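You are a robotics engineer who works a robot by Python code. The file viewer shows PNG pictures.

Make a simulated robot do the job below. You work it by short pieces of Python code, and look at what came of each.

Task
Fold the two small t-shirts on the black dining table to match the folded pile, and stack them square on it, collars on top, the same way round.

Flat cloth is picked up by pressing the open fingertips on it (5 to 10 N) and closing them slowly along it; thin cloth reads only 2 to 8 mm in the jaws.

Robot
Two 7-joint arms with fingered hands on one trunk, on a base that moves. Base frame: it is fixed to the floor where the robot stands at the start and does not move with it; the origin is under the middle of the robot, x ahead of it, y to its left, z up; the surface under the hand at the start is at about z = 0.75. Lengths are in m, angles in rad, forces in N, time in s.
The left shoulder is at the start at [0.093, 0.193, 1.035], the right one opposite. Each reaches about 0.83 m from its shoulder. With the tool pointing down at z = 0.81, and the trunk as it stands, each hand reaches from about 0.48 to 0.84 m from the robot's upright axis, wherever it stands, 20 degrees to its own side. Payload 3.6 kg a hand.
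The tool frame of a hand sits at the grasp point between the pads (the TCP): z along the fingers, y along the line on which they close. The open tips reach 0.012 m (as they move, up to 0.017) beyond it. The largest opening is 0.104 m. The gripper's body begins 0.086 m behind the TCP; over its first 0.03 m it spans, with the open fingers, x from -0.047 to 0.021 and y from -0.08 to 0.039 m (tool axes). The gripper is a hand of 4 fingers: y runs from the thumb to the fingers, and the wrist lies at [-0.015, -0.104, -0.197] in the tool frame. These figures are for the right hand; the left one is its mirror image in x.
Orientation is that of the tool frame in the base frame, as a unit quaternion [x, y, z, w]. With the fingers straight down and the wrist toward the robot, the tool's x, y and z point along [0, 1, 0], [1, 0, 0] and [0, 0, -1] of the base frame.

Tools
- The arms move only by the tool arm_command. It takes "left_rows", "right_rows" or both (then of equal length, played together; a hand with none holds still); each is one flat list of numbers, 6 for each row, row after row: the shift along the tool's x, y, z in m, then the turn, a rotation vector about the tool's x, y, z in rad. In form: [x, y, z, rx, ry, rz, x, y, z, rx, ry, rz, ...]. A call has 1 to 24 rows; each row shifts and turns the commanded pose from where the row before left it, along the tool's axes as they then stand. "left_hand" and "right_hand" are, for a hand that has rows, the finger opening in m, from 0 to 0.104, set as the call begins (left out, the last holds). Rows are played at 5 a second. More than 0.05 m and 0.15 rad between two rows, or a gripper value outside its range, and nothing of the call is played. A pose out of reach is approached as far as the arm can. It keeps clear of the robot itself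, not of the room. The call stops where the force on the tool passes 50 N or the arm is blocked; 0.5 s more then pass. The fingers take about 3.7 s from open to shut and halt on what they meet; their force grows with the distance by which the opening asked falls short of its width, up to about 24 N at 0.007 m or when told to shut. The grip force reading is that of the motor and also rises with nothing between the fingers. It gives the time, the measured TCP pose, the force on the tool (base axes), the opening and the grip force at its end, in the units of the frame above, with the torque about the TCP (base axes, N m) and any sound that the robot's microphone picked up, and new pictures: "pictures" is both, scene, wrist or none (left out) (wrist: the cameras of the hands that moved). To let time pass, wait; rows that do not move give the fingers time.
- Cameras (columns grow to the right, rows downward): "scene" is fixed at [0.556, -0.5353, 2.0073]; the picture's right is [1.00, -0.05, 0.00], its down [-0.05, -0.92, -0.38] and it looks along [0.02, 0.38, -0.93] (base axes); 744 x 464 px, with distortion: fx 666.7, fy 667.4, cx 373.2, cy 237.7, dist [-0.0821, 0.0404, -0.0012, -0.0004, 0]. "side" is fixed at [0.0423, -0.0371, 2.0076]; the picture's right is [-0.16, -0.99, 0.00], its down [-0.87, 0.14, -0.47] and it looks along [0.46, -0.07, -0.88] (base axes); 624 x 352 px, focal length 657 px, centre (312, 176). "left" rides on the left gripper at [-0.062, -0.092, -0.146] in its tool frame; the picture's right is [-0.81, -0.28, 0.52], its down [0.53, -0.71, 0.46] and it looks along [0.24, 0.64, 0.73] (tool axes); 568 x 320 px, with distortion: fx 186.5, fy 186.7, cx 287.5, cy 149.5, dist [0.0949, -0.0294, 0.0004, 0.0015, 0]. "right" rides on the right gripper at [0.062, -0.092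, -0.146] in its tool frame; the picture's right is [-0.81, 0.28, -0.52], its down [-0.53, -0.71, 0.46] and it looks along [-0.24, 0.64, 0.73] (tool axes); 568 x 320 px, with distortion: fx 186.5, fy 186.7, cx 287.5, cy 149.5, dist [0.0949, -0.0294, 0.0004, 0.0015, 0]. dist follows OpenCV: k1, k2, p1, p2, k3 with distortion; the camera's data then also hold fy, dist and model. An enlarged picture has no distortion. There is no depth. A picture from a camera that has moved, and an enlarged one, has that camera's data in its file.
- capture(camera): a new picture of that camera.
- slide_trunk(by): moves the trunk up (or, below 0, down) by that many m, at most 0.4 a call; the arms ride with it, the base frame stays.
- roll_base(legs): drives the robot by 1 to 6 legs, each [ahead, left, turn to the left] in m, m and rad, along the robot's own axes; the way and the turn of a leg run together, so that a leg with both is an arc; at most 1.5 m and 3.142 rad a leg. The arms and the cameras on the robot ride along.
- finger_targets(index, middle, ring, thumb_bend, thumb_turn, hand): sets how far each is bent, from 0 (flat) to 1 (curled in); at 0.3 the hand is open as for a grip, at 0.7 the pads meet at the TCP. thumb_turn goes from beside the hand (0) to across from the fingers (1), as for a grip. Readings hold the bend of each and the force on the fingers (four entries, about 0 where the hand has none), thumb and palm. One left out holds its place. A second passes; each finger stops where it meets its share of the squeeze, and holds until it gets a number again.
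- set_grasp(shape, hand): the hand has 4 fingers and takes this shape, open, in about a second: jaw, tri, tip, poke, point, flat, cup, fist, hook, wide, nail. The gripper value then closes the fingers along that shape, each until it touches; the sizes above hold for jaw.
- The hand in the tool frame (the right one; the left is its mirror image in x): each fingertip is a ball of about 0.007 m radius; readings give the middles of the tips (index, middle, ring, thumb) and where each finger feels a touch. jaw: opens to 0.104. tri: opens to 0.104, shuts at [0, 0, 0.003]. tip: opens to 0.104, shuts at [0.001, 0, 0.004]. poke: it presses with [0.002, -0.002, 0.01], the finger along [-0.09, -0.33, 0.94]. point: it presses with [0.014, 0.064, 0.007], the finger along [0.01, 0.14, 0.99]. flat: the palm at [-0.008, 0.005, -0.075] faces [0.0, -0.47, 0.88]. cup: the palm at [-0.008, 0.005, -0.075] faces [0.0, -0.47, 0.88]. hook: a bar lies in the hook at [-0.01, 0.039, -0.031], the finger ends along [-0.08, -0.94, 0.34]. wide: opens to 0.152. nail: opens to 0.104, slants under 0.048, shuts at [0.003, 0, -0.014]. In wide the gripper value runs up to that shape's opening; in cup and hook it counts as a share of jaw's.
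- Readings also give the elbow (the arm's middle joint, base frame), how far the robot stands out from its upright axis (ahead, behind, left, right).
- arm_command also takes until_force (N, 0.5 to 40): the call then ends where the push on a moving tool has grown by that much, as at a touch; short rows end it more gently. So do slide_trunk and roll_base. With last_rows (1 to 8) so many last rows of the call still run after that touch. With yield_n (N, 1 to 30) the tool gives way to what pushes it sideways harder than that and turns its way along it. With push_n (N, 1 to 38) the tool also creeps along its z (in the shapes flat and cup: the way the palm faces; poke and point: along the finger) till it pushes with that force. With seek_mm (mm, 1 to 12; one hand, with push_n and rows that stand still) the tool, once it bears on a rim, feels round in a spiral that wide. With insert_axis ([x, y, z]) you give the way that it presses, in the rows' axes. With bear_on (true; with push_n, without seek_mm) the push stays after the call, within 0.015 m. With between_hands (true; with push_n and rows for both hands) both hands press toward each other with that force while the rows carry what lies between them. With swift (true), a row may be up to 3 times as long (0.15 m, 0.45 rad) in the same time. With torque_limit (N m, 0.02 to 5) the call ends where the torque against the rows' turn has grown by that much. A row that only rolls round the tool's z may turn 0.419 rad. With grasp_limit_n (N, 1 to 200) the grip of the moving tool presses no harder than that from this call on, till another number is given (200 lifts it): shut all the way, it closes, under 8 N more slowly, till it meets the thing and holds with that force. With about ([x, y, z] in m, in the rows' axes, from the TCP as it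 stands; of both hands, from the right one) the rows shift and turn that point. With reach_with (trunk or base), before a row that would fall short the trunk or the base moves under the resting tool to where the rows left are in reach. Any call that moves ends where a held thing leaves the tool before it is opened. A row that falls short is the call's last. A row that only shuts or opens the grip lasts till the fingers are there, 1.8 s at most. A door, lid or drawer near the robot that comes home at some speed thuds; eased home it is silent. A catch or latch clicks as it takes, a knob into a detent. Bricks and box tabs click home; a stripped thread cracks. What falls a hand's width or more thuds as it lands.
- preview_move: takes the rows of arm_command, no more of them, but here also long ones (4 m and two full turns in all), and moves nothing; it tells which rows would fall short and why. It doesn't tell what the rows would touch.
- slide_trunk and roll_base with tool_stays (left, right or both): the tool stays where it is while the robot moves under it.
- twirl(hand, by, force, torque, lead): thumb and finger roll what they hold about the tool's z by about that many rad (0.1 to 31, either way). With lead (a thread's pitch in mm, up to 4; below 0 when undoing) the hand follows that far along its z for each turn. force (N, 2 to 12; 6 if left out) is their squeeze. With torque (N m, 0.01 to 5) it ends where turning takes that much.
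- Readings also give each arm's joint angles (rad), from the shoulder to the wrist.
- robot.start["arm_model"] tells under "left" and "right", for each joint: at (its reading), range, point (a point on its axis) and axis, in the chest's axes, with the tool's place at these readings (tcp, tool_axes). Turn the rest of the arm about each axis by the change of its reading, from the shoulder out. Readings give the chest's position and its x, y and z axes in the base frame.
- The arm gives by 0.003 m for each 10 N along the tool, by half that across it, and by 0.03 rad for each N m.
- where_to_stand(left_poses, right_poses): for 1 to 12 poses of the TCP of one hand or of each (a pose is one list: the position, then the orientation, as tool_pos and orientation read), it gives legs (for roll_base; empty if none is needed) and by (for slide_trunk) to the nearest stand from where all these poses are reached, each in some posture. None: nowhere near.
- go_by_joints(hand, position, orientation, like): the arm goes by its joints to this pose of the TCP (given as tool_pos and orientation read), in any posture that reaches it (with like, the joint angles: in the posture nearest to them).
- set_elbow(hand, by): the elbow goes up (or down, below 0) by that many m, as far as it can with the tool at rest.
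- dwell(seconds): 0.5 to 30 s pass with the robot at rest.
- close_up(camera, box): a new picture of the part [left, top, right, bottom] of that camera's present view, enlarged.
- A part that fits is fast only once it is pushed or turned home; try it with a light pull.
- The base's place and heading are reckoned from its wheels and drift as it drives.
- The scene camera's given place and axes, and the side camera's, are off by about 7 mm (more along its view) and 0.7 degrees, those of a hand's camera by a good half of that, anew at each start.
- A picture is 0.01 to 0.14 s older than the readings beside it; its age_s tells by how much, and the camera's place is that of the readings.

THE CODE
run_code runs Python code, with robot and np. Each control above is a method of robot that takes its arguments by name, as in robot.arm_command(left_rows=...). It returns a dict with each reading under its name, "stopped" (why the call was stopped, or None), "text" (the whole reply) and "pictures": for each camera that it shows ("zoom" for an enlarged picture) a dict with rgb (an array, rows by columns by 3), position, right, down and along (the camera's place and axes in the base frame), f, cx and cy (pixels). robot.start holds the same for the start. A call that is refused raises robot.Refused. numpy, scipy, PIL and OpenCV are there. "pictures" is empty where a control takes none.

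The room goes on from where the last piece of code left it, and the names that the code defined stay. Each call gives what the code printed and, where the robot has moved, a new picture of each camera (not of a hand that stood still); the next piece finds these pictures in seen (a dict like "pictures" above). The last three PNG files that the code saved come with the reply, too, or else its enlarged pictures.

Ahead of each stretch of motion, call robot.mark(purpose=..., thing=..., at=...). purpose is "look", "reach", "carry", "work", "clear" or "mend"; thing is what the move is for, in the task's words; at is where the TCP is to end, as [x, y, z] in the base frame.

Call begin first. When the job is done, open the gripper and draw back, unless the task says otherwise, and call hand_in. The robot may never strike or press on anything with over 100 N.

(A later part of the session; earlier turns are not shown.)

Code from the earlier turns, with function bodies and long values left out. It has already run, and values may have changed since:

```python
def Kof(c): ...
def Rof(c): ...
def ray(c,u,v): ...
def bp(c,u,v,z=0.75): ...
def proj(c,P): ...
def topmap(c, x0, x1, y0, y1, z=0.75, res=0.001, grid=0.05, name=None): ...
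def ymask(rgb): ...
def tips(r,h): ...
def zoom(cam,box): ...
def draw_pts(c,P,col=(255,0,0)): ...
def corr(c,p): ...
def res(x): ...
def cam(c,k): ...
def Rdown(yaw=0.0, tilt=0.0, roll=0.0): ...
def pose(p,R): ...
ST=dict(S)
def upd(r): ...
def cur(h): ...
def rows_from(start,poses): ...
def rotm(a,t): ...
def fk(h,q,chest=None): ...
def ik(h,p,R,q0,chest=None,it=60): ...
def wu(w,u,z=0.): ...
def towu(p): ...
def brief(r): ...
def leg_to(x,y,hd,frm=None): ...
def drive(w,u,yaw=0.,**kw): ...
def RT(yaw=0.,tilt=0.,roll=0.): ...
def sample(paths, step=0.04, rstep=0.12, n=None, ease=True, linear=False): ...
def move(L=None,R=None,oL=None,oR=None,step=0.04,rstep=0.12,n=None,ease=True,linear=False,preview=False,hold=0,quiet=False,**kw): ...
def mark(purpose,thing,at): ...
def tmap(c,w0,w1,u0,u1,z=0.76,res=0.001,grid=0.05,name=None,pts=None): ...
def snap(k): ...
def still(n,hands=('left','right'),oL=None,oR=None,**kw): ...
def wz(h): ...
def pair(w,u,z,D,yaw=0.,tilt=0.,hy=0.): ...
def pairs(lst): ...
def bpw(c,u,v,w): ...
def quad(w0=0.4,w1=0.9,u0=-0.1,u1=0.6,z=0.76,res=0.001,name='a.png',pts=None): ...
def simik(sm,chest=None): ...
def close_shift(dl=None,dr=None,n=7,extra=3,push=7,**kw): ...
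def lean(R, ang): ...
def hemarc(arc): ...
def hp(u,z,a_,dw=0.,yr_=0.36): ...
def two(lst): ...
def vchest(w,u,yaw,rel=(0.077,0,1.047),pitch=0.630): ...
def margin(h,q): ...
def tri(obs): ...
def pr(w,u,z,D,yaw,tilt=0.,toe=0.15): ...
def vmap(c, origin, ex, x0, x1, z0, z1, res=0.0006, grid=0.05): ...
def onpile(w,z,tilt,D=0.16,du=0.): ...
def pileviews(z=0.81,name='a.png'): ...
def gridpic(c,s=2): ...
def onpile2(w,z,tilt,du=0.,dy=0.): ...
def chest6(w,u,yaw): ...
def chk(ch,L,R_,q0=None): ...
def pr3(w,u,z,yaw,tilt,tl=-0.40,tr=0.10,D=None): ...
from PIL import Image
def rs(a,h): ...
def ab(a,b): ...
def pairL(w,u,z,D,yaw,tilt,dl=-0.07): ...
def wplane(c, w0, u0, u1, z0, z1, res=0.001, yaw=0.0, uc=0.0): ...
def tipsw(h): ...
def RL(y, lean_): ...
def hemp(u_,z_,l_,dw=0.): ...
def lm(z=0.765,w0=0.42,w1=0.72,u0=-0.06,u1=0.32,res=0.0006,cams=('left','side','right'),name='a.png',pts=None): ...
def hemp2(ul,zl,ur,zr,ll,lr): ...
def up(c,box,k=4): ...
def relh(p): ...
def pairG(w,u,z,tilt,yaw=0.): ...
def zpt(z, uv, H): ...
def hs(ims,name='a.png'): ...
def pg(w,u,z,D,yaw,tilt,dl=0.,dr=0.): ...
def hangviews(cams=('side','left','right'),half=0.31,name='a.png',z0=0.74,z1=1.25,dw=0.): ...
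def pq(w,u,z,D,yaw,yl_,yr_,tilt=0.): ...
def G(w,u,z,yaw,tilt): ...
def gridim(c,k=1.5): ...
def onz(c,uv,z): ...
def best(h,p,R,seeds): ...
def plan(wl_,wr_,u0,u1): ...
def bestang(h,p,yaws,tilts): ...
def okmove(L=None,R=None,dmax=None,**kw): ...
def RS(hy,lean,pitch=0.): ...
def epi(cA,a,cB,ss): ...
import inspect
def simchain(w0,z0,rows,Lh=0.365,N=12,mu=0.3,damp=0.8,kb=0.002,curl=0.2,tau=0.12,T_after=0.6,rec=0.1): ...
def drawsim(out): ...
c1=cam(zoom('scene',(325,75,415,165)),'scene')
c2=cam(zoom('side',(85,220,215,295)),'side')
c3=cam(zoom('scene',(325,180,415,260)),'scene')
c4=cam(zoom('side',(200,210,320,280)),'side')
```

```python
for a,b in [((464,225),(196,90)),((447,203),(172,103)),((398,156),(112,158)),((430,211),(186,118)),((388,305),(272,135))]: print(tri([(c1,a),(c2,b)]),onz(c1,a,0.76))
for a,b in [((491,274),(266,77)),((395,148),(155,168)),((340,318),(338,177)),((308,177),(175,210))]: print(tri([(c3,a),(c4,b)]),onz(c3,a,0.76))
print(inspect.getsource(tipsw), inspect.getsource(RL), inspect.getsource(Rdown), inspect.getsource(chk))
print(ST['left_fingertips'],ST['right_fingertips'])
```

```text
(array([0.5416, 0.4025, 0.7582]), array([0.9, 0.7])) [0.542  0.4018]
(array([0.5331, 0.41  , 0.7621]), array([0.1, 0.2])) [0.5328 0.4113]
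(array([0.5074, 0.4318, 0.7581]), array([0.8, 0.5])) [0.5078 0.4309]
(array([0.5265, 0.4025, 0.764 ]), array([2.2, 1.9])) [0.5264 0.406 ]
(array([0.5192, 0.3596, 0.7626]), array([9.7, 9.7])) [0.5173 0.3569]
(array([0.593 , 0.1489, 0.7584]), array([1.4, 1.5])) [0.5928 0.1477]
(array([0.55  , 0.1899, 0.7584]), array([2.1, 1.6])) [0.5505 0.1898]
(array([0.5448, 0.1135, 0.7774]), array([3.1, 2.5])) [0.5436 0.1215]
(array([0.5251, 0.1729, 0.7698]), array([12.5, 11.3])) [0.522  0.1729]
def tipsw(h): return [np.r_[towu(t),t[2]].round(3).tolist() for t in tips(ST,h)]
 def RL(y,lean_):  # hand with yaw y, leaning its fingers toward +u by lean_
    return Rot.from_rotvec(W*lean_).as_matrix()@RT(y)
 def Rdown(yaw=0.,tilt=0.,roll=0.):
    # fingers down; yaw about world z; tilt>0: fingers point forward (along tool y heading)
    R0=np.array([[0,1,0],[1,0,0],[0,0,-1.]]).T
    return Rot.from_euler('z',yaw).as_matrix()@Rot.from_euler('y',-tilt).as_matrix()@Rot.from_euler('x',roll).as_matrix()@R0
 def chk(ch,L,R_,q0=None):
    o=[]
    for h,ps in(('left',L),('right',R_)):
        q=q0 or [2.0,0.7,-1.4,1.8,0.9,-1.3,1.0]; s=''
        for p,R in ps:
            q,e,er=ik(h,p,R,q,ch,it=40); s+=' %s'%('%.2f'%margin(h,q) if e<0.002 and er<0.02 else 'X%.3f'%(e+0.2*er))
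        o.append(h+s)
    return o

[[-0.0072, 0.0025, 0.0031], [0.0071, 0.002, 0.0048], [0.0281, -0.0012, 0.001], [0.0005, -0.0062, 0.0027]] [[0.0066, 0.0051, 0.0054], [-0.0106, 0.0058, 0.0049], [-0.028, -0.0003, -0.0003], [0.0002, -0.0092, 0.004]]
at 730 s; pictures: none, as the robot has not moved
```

```python
mark('mend','green t-shirt',wu(0.42,0.45,0.85))
r=okmove(L=[(wu(0.412,0.451,0.795),RT(0.08,0.02)),(wu(0.42,0.451,0.795),RT(0.08,0.02))],R=[(wu(0.426,0.053,0.797),RT(0.22,0.03)),(wu(0.42,0.054,0.795),RT(0.24,0.03))],oL=0.035,oR=0.035,n=7,ease=False,quiet=True)
r=okmove(L=[(wu(0.42,0.445,0.83),RT(0.04,0.02)),(wu(0.405,0.42,0.862),RT(0.0,0.02))],R=[(wu(0.423,0.06,0.83),RT(0.3,0.03)),(wu(0.435,0.11,0.862),RT(0.42,0.02))])
quad(0.25,0.85,-0.12,0.6,res=0.001)
```

```text
stopped: stopped in row 2 (right hand): the held thing left the tool; the commanded pose is now the measured one | t 732.4 | base [-0.0064, 0.2381, -0.247] | chest [0.0595, 0.2257, 1.1044]
  left wu [0.4163 0.4386] z 0.8441 yawT 0.03 F [0.0, -0.1, -0.2] open 0.0343 grip 0.2 ff [0.0, 0.1, 0.1, 0.0, 0.0, 0.0] q [2.05, 1.18, -1.68, 2.33, 0.76, -1.25, 1.34]
  right wu [0.427  0.0726] z 0.8437 yawT 0.35 F [0.4, 0.5, 0.1] open 0.0339 grip 0.0 ff [0.0, 0.1, 0.0, 0.0, 0.1, 0.0] q [1.64, 1.08, -1.18, 2.24, 0.86, -1.18, 0.83]
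['stopped in row 2 (right hand): the held thing left the tool; the commanded pose is now the measured one']
at 732 s; pictures: scene, right, left, side, a.png
```

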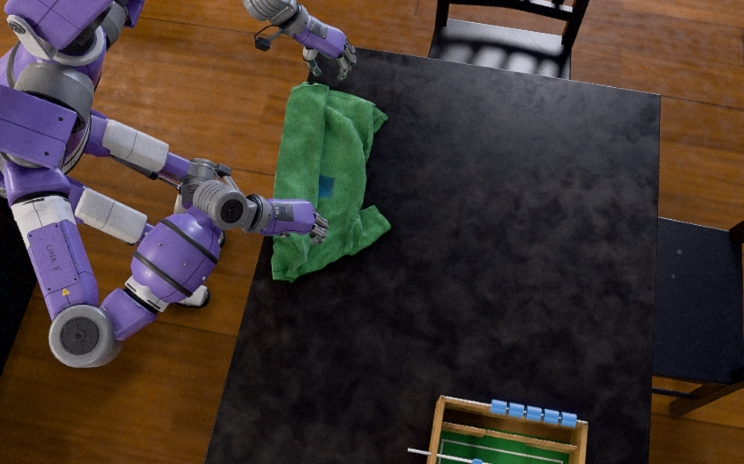

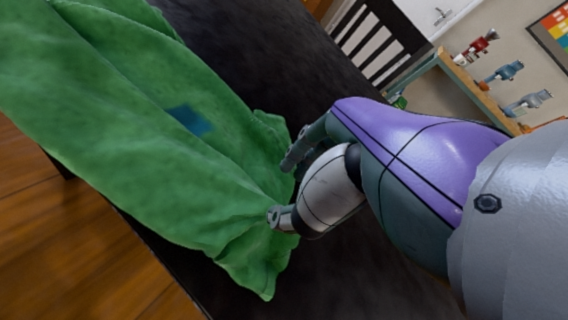

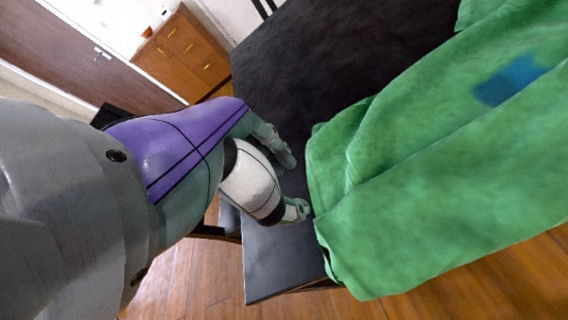

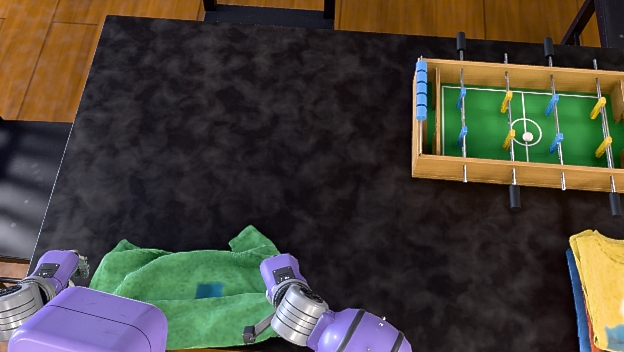

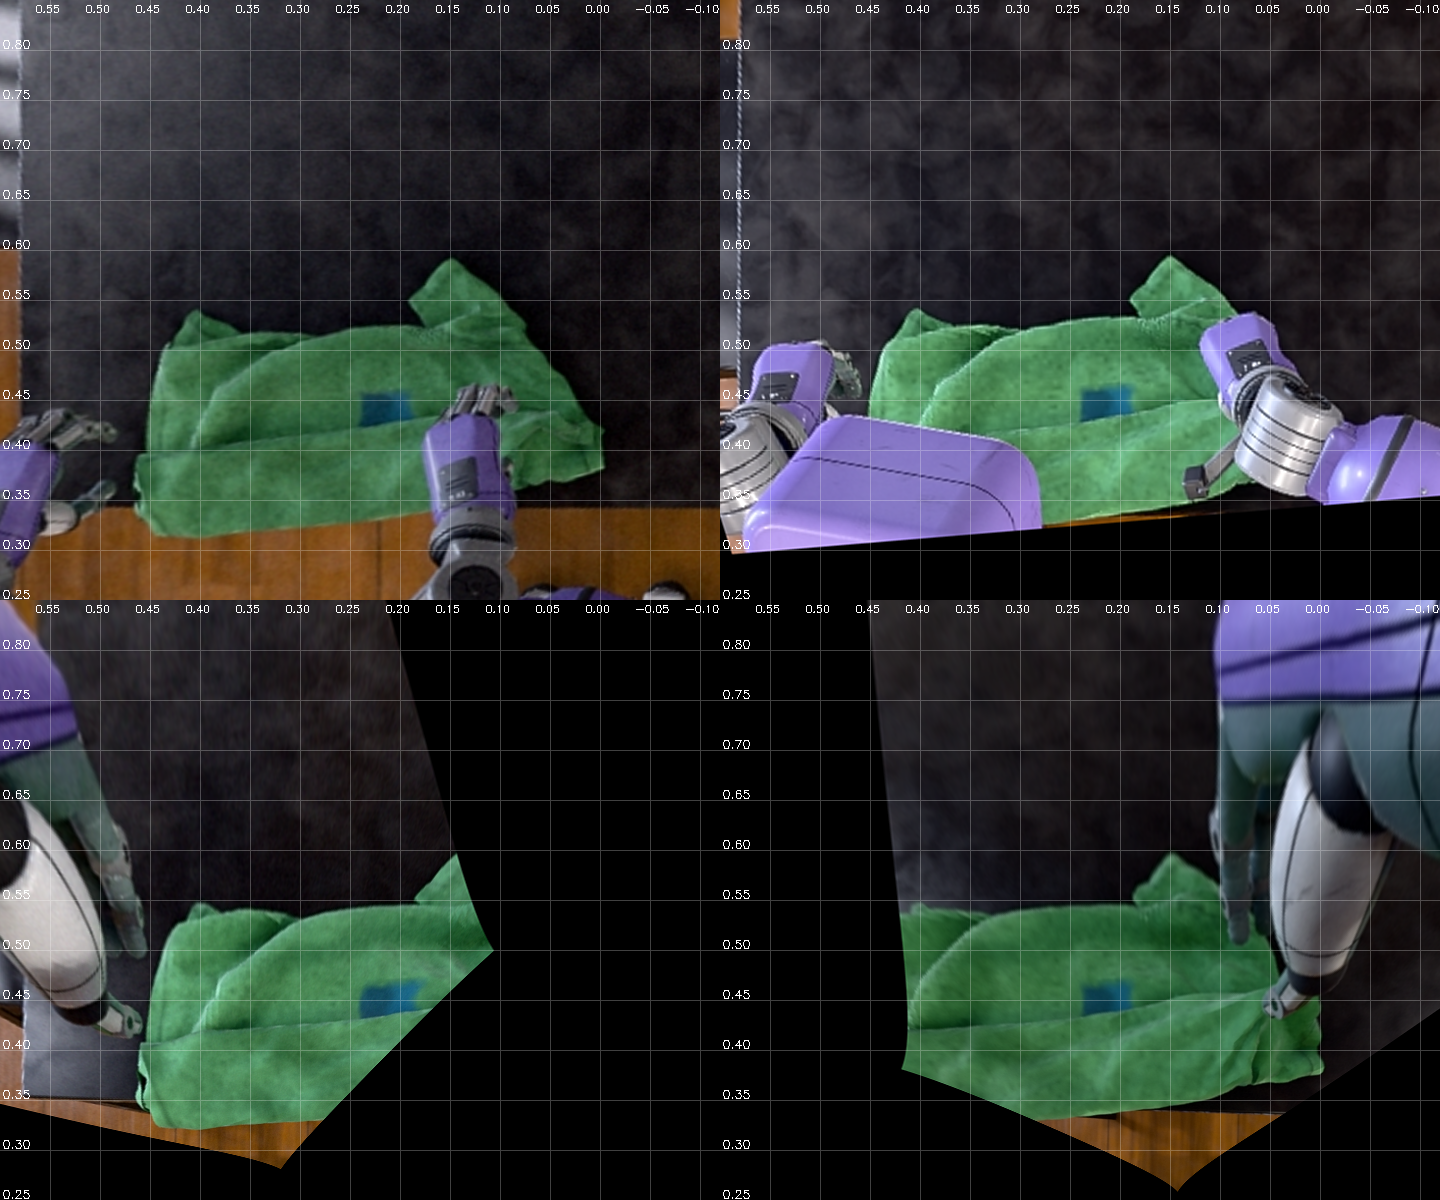

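```python
mark('mend','green t-shirt',wu(0.528,0.396,0.765))
drive(0.07,0.235,0.)
r=okmove(L=[(wu(0.538,0.41,0.815),RT(-0.1,0.0)),(wu(0.532,0.396,0.785),RT(-0.15,0.0))],R=[(wu(0.568,0.125,0.82),RT(0.42,0.0)),(wu(0.569,0.149,0.787),RT(0.45,0.0))],oL=0.004,oR=0.004,n=6)
print(tipsw('left'),tipsw('right'))
pts=[t[:2] for t in tipsw('left')+tipsw('right')]
quad(0.42,0.68,0.05,0.5,res=0.0005,pts=pts)
```

```text
stopped: None | t 734.0 | base [0.1252, 0.2145, -0.237] | chest [0.1912, 0.1998, 1.1044]
  left wu [0.549  0.4478] z 0.844 yawT 0.03 F [0.1, -0.7, 0.4] open 0.0343 grip 0.1 ff [0.1, 0.0, 0.0, 0.0, 0.0, 0.0] q [2.05, 1.18, -1.68, 2.33, 0.76, -1.25, 1.34]
  right wu [0.5624 0.0819] z 0.8437 yawT 0.35 F [0.4, 0.5, 0.3] open 0.0343 grip 0.0 ff [0.0, 0.0, 0.1, 0.0, 0.1, 0.0] q [1.64, 1.08, -1.18, 2.24, 0.86, -1.18, 0.83]
stopped: None | t 735.7 | base [0.1256, 0.2144, -0.237] | chest [0.1912, 0.1997, 1.1044]
  left wu [0.5326 0.396 ] z 0.7846 yawT -0.15 F [0.6, -0.1, 0.0] open 0.0049 grip 0.0 ff [0.0, 0.1, 0.1, 0.1, 0.1, 0.0] q [1.9, 1.05, -1.73, 2.3, 0.58, -1.16, 1.34]
  right wu [0.5694 0.1486] z 0.7868 yawT 0.45 F [0.4, 0.8, 0.2] open 0.0056 grip 0.0 ff [0.0, 0.1, 0.0, 0.1, 0.1, 0.0] q [1.56, 0.84, -1.26, 2.11, 0.72, -1.18, 0.82]
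[[0.539, 0.389, 0.782], [0.543, 0.405, 0.78], [0.546, 0.422, 0.785], [0.522, 0.397, 0.782]] [[0.573, 0.157, 0.783], [0.583, 0.143, 0.783], [0.59, 0.128, 0.787], [0.563, 0.145, 0.785]]
at 736 s; pictures: scene, right, left, side, a.png
```

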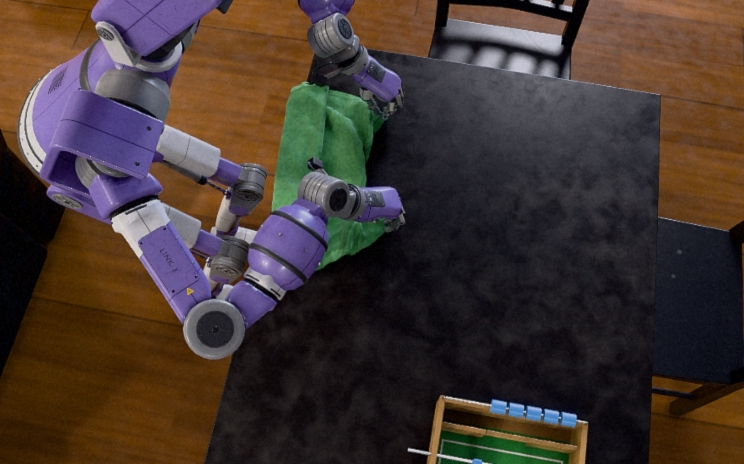

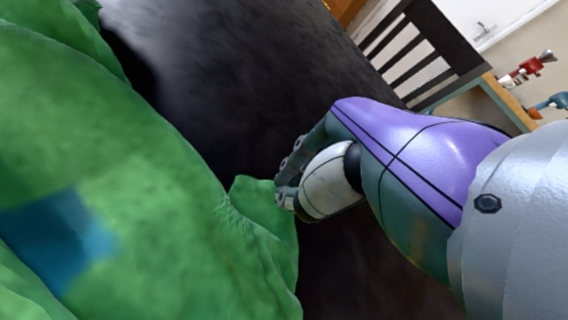

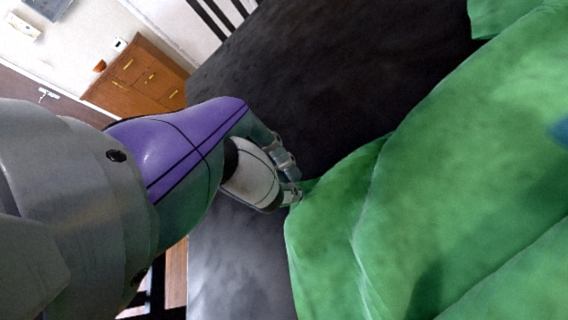

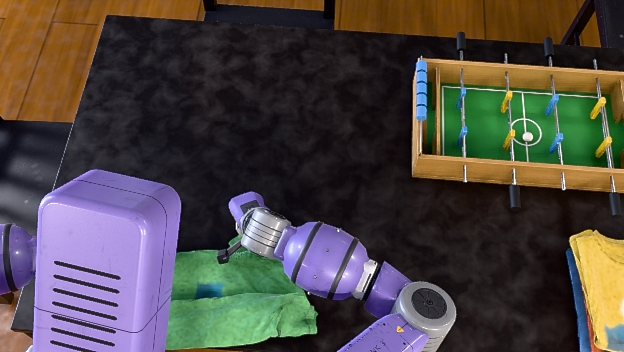

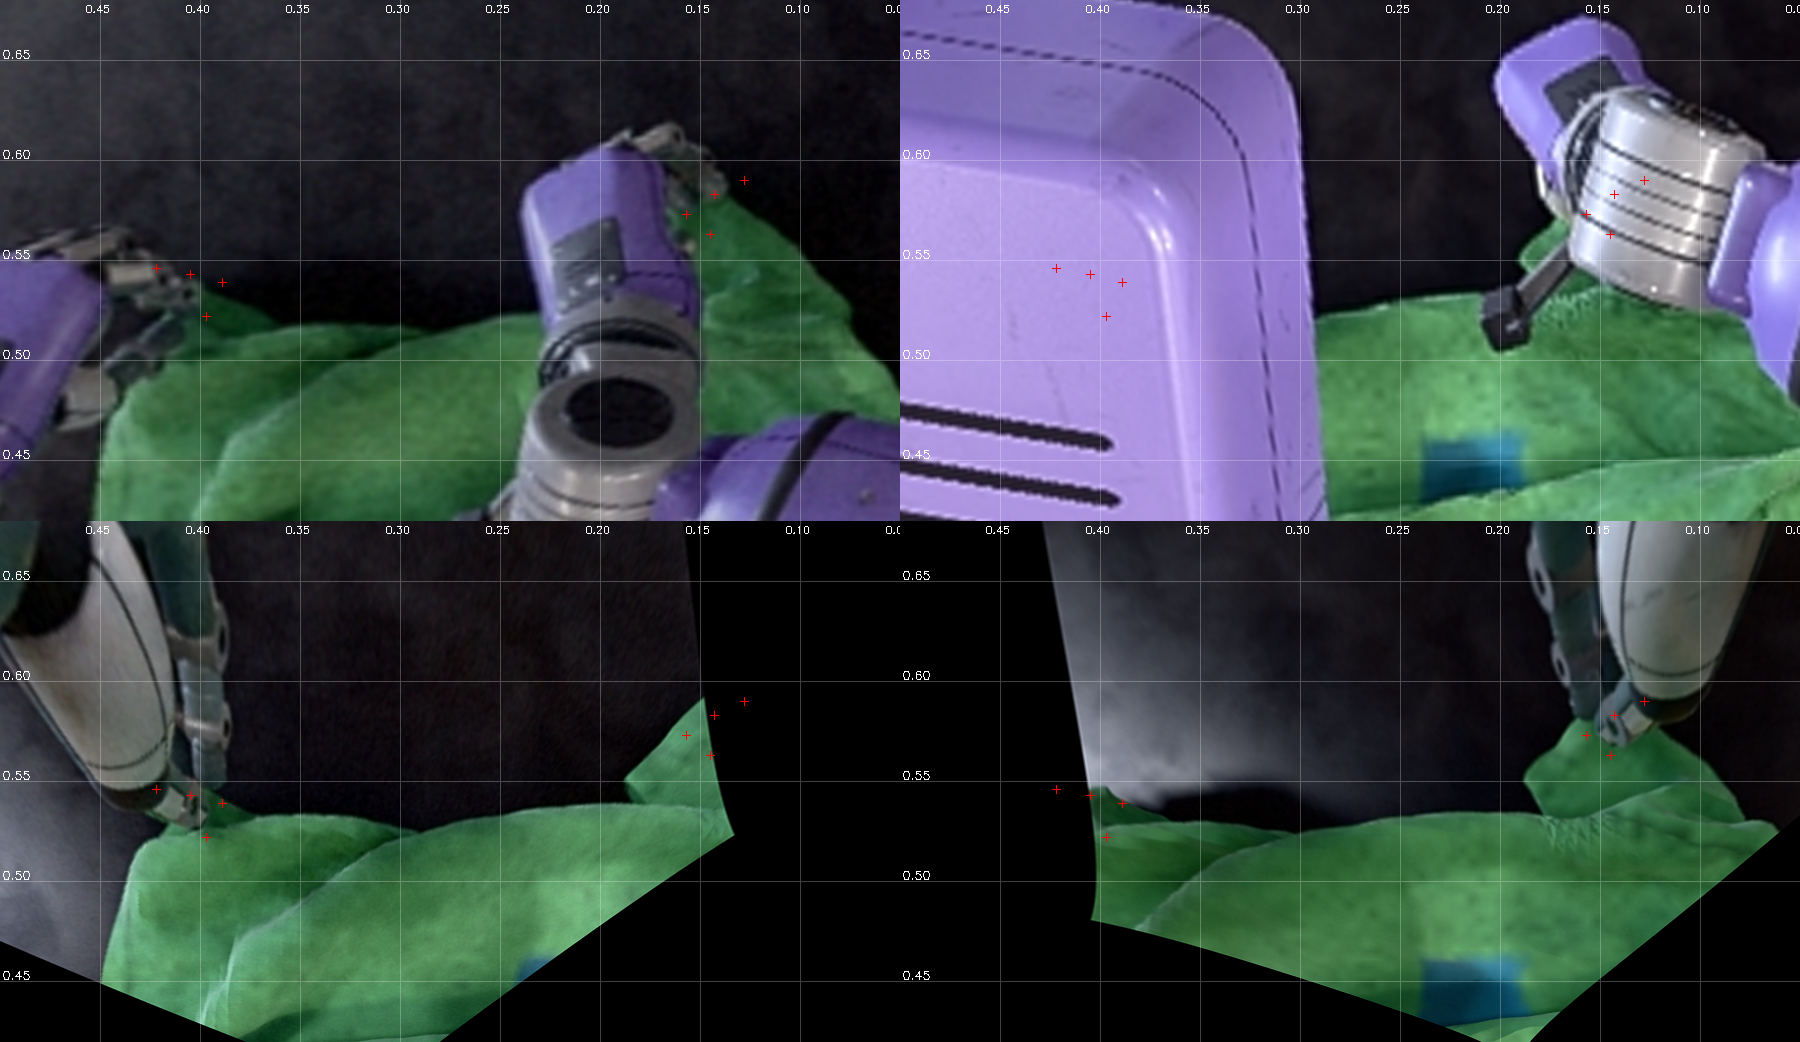

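```python
mark('mend','green t-shirt',wu(0.68,0.46,0.765))
okmove(L=[(wu(0.532,0.398,0.773),RT(-0.15,0.07))],R=[(wu(0.567,0.149,0.773),RT(0.45,0.04))],quiet=True,n=2)
still(5,push_n=5)
zl,zr=cur('left')[0][2],cur('right')[0][2]
r=okmove(L=[(wu(0.57,0.415,zl),RT(-0.13,0.07)),(wu(0.62,0.44,zl),RT(-0.1,0.07))],R=[(wu(0.605,0.137,zr),RT(0.41,0.04)),(wu(0.66,0.122,zr),RT(0.35,0.04))],step=0.018,push_n=5)
quad(0.25,0.85,-0.12,0.6,res=0.001)
```

```text
stopped: None | t 738.1 | base [0.1256, 0.2144, -0.237] | chest [0.1907, 0.1999, 1.1045]
  left wu [0.5315 0.3979] z 0.7646 yawT -0.15 F [0.0, 0.2, 3.1] open 0.0032 grip 0.1 ff [0.1, 0.0, 0.1, 0.0, 0.0, 0.1] q [1.84, 1.06, -1.78, 2.3, 0.4, -1.12, 1.42]
  right wu [0.5664 0.1497] z 0.7656 yawT 0.45 F [-0.4, 0.3, 5.3] open 0.0046 grip 0.0 ff [0.0, 0.0, 0.0, 0.0, 0.1, 0.0] q [1.49, 0.86, -1.27, 2.11, 0.61, -1.1, 0.85]
stopped: None | t 740.0 | base [0.1256, 0.2144, -0.237] | chest [0.1907, 0.1998, 1.1044]
  left wu [0.6206 0.4399] z 0.7647 yawT -0.10 F [-0.9, -1.3, 2.5] open 0.0042 grip 0.0 ff [0.0, 0.0, 0.0, 0.0, 0.0, 0.0] q [1.88, 1.02, -1.72, 1.98, 0.59, -0.93, 1.24]
  right wu [0.66   0.1218] z 0.7661 yawT 0.35 F [-0.4, 1.2, 2.5] open 0.0053 grip 0.1 ff [0.1, 0.1, 0.0, 0.1, 0.0, 0.1] q [1.57, 0.75, -1.22, 1.76, 0.74, -1.02, 0.69]
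at 740 s; pictures: scene, right, left, side, a.png
```

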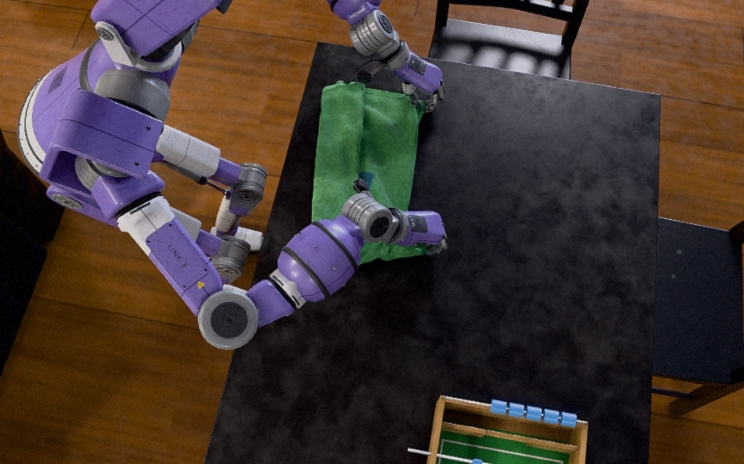

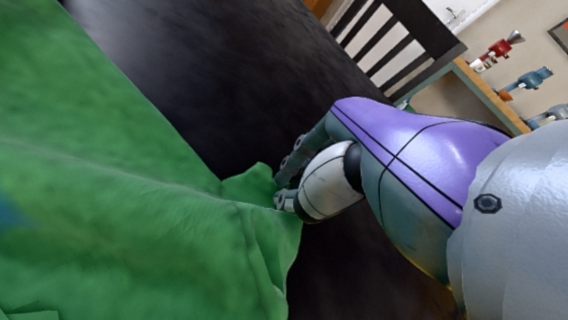

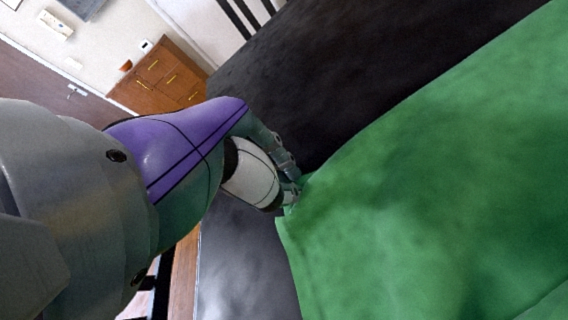

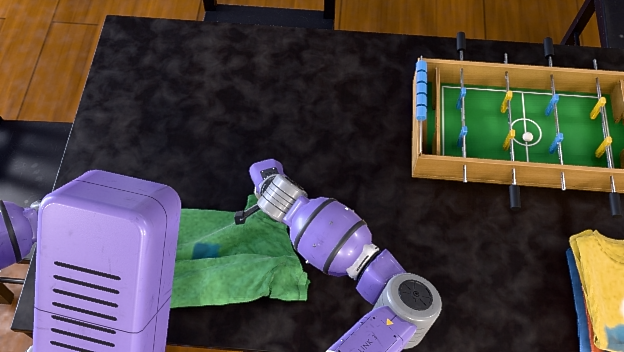

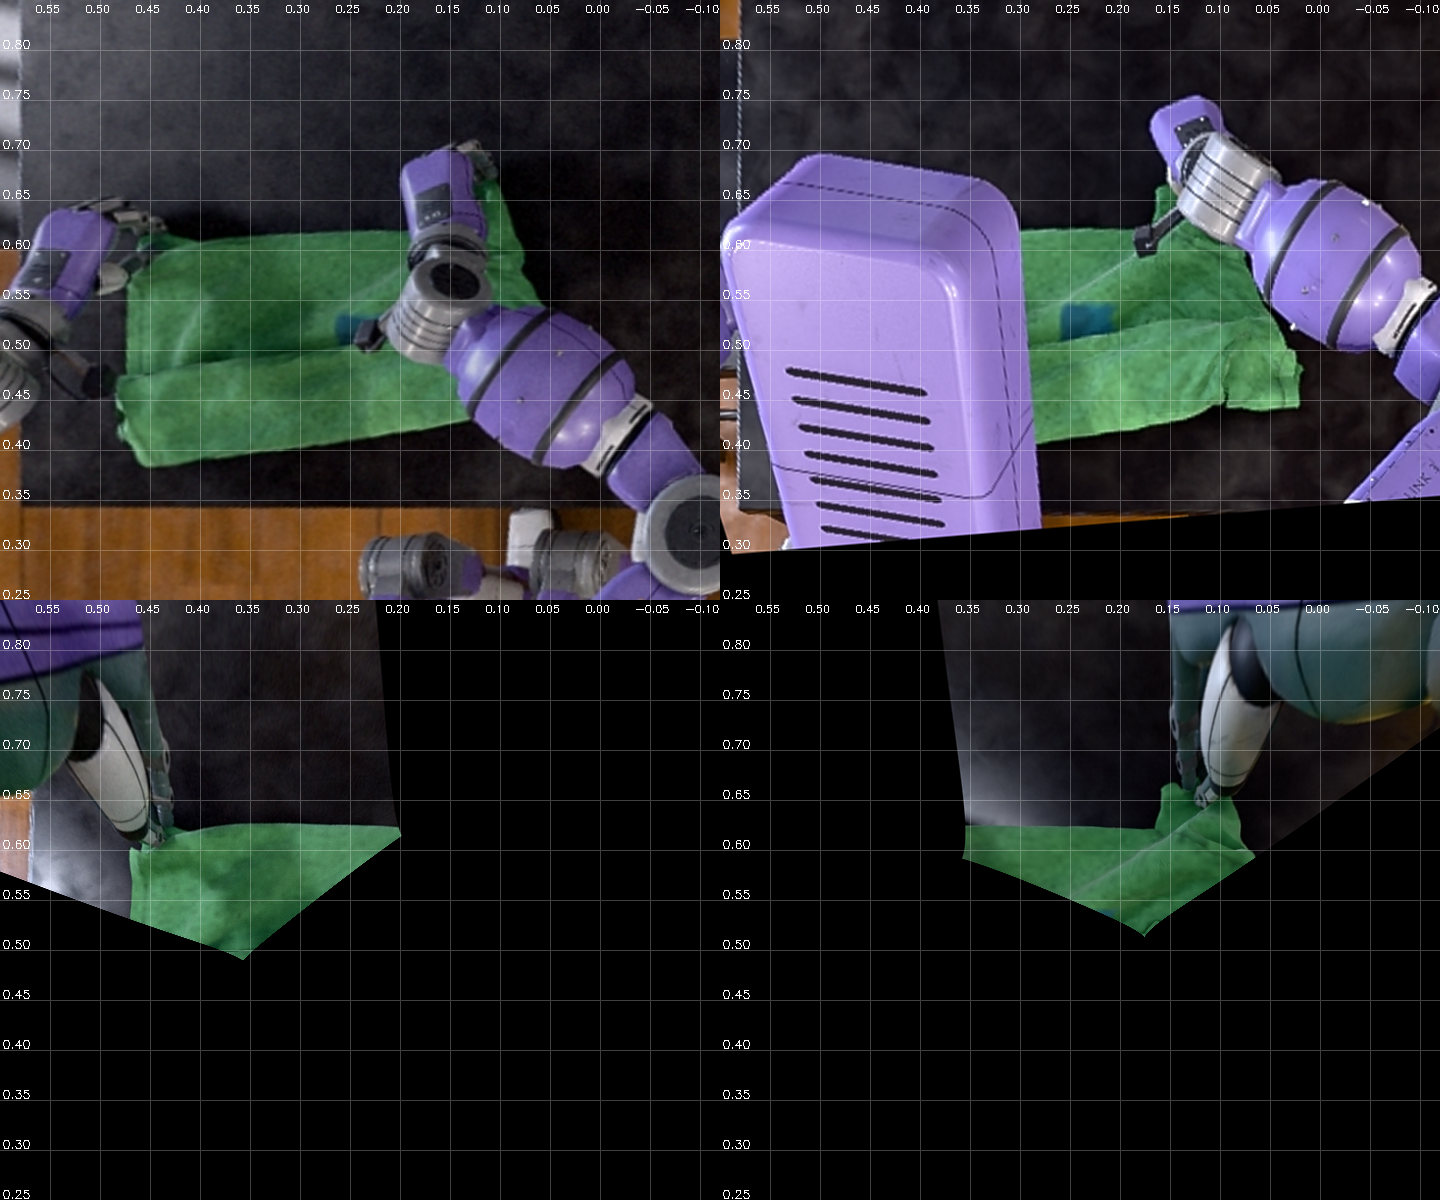

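```python
c1=cam(zoom('left',(230,140,370,260)),'left'); c2=cam(zoom('right',(180,130,340,290)),'right'); c3=cam(zoom('scene',(380,60,460,160)),'scene'); c4=cam(zoom('side',(210,170,330,260)),'side')
Image.fromarray(np.vstack([np.hstack([gridim(c1,1.6),gridim(c2,1.6)])])).save('a.png'); Image.fromarray(gridim(c3,2)).save('b.png'); Image.fromarray(gridim(c4,2)).save('c.png')
```

```text
at 740 s; pictures: a.png, b.png, c.png
```

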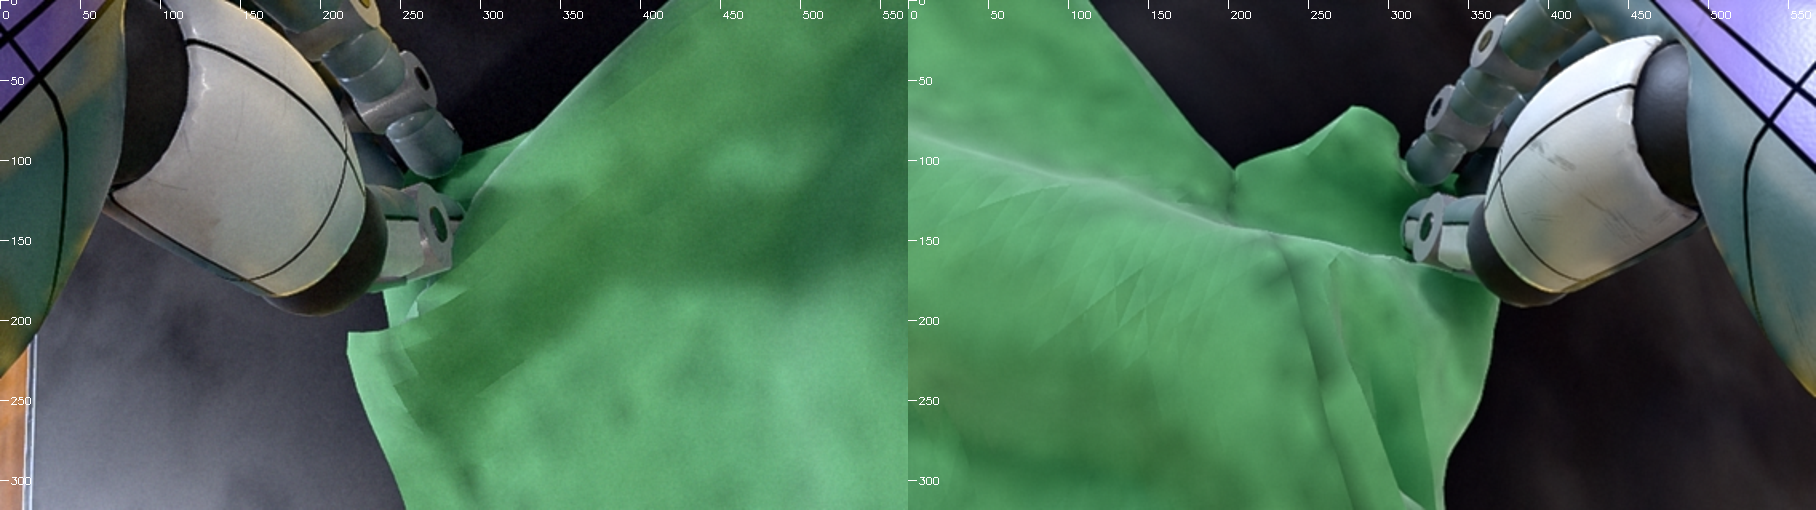

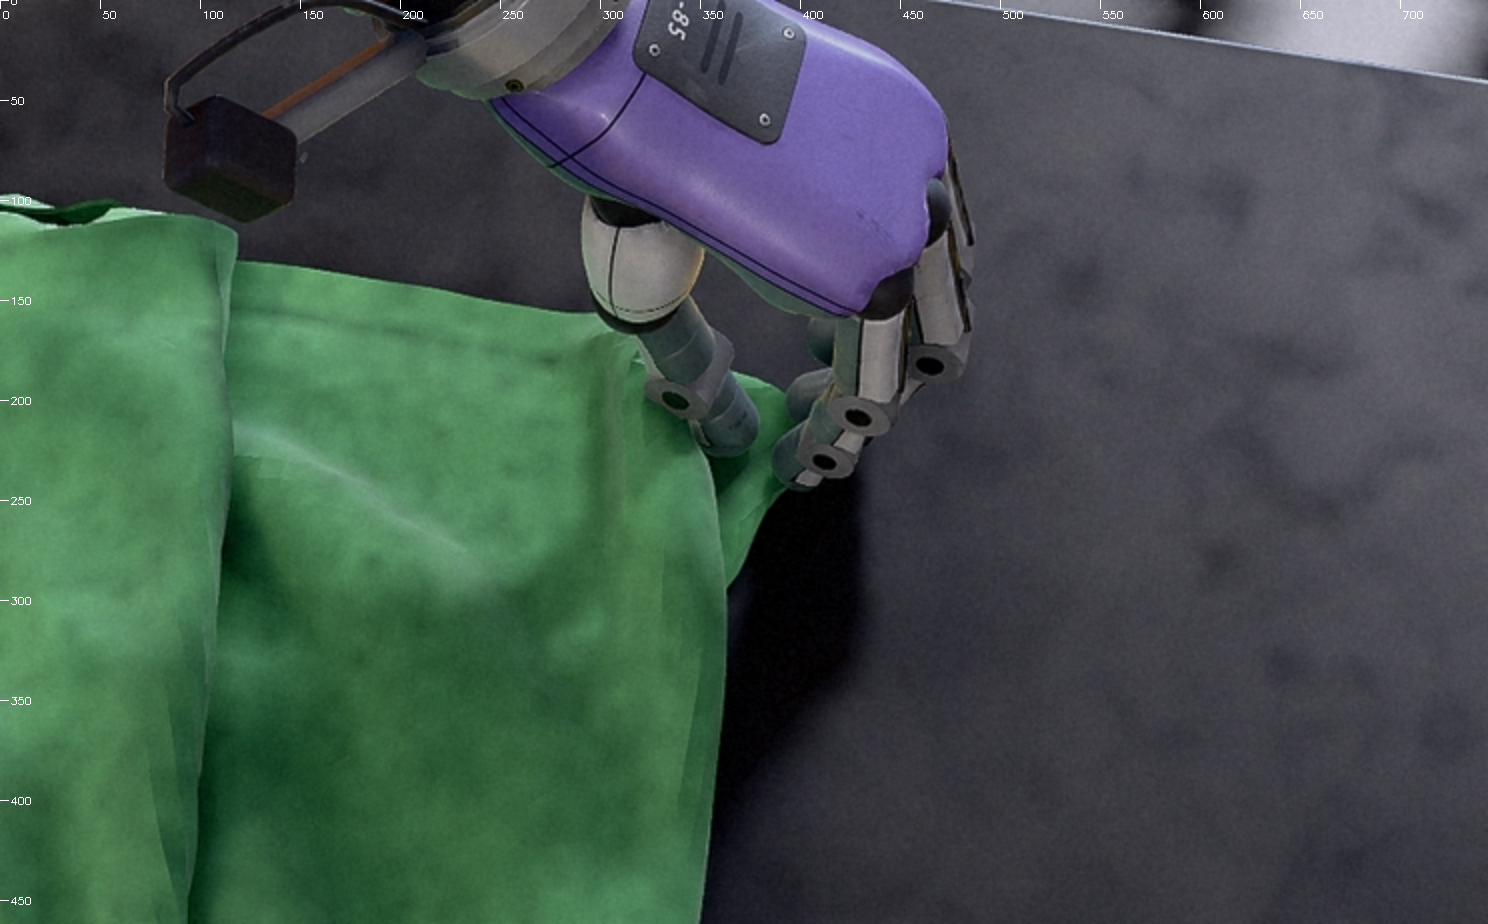

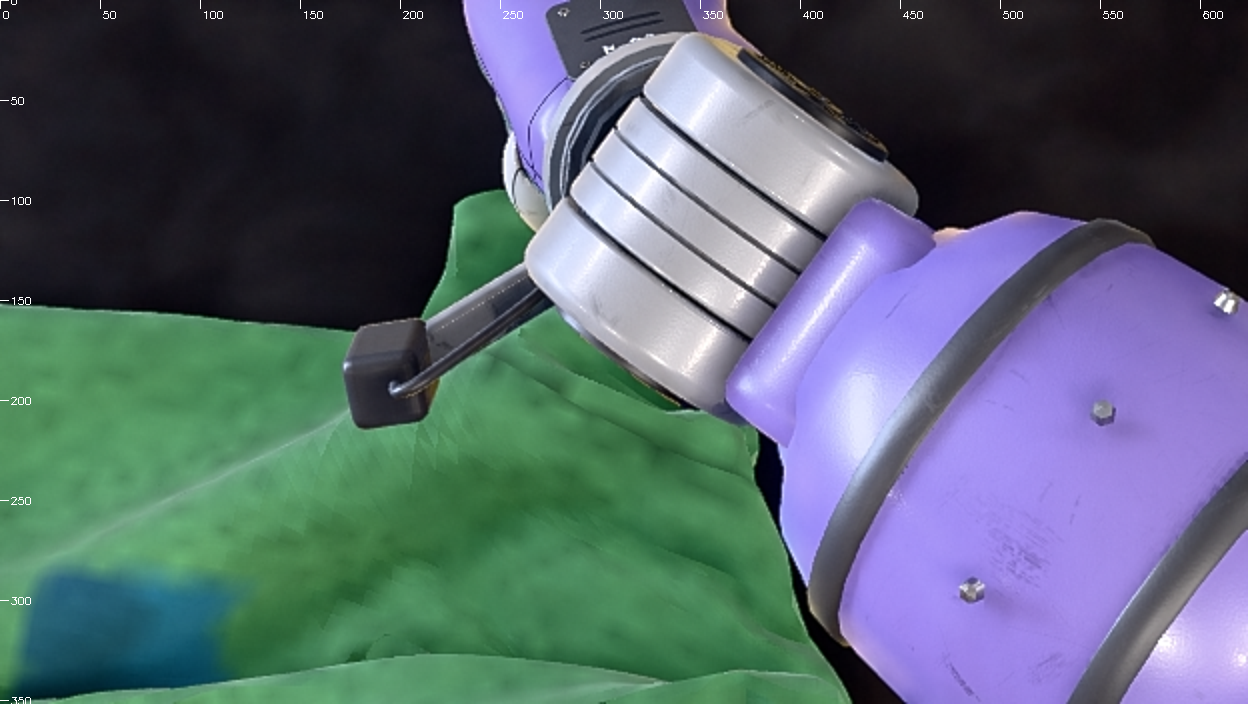

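```python
print(tipsw('left'),tipsw('right'))
for n_,p,z in [('thumb',(366,214),0.762),('index',(400,228),0.762),('tri L',(348,181),0.757),('tri L2',(385,190),0.757),('tri R',(366,292),0.757),('tri R2',(388,247),0.757),('hump',(357,240),0.775),('hump',(362,290),0.775),('hump hem',(300,157),0.765)]: print(n_,onz(c3,p,z))
for p in [(205,105),(280,67),(305,85),(368,170),(362,230)]: print(onz(c2,p,0.76))
Image.fromarray(np.hstack([tmap(c3,0.55,0.68,0.36,0.50,z=0.76,res=0.00025,grid=0.01,pts=[t[:2] for t in tipsw('left')]),tmap(snap('scene'),0.58,0.71,0.05,0.19,z=0.76,res=0.00025,grid=0.01,pts=[t[:2] for t in tipsw('right')]),tmap(c2,0.58,0.71,0.05,0.19,z=0.76,res=0.00025,grid=0.01,pts=[t[:2] for t in tipsw('right')])])).save('a.png')
```

```text
[[0.629, 0.433, 0.762], [0.631, 0.45, 0.761], [0.633, 0.467, 0.766], [0.61, 0.441, 0.761]] [[0.667, 0.131, 0.763], [0.672, 0.114, 0.762], [0.679, 0.099, 0.767], [0.651, 0.119, 0.763]]
thumb [0.6034 0.4449]
index [0.6207 0.44  ]
tri L [0.5915 0.4652]
tri L2 [0.61   0.4634]
tri R [0.6101 0.4049]
tri R2 [0.6165 0.4317]
hump [0.6021 0.4211]
hump [0.6088 0.3943]
hump hem [0.567  0.4692]
[0.6225 0.1649]
[0.6619 0.1576]
[0.6656 0.1434]
[0.6595 0.0948]
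[0.6365 0.0827]
at 740 s; pictures: a.png
```

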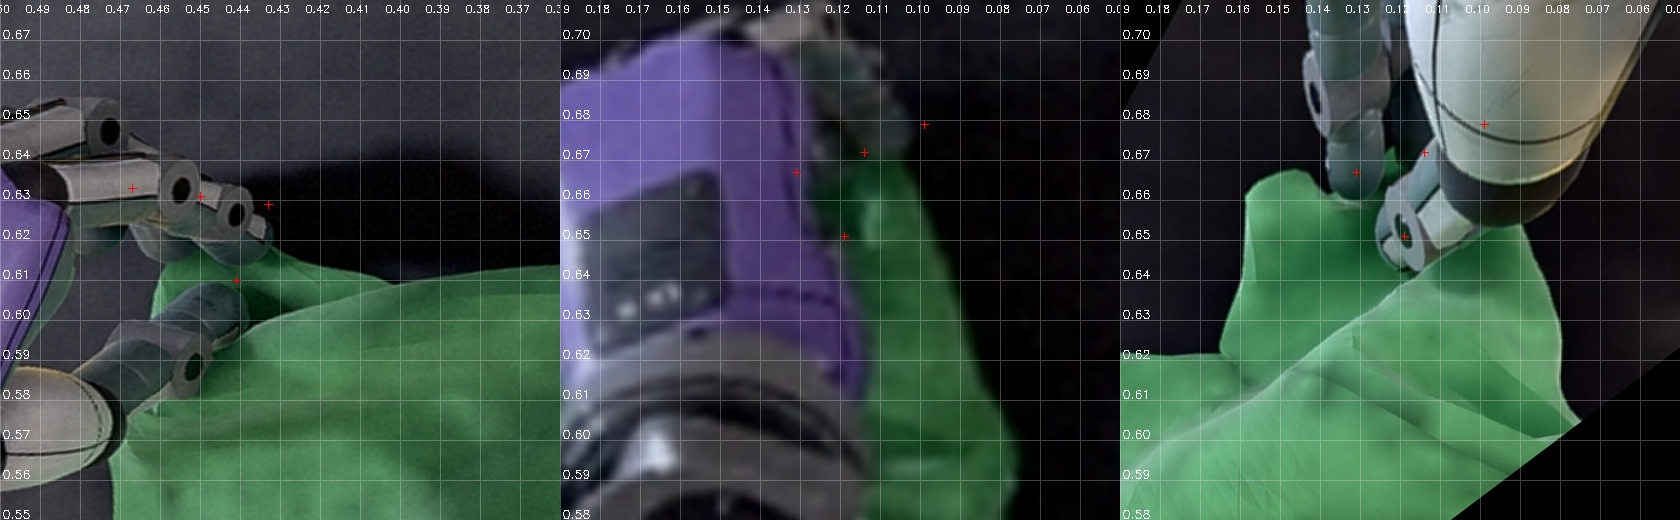

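```python
mark('mend','green t-shirt',wu(0.60,0.445,0.765))
r=okmove(L=[(wu(0.623,0.44,0.79),RT(-0.1,0.05)),(wu(0.605,0.443,0.80),RT(-0.11,0.02)),(wu(0.583,0.4455,0.795),RT(-0.12,0.0))],
         R=[(wu(0.66,0.12,0.795),RT(0.35,0.04)),(wu(0.645,0.085,0.83),RT(0.25,0.04)),(wu(0.625,0.04,0.84),RT(0.15,0.04))],oL=0.062,oR=0.04,n=11)
print(tipsw('left'),tipsw('right'))
pts=[t[:2] for t in tipsw('left')+tipsw('right')]
quad(0.36,0.76,-0.05,0.55,res=0.00065,pts=pts)
```

```text
stopped: None | t 742.9 | base [0.1256, 0.2144, -0.235] | chest [0.1913, 0.1998, 1.1042]
  left wu [0.5831 0.446 ] z 0.7937 yawT -0.11 F [0.2, -0.6, 0.5] open 0.0619 grip 0.1 ff [0.0, 0.0, 0.1, 0.0, 0.1, 0.1] q [1.94, 1.11, -1.69, 2.12, 0.74, -1.03, 1.15]
  right wu [0.6247 0.0402] z 0.8383 yawT 0.14 F [0.3, 0.4, 0.2] open 0.0388 grip 0.2 ff [0.1, 0.0, 0.0, 0.1, 0.0, 0.1] q [1.6, 1.02, -1.12, 2.03, 0.8, -1.19, 0.86]
[[0.62, 0.435, 0.789], [0.623, 0.453, 0.79], [0.625, 0.469, 0.794], [0.544, 0.45, 0.791]] [[0.65, 0.05, 0.835], [0.653, 0.033, 0.835], [0.656, 0.017, 0.84], [0.597, 0.036, 0.833]]
at 743 s; pictures: scene, right, left, side, a.png
```

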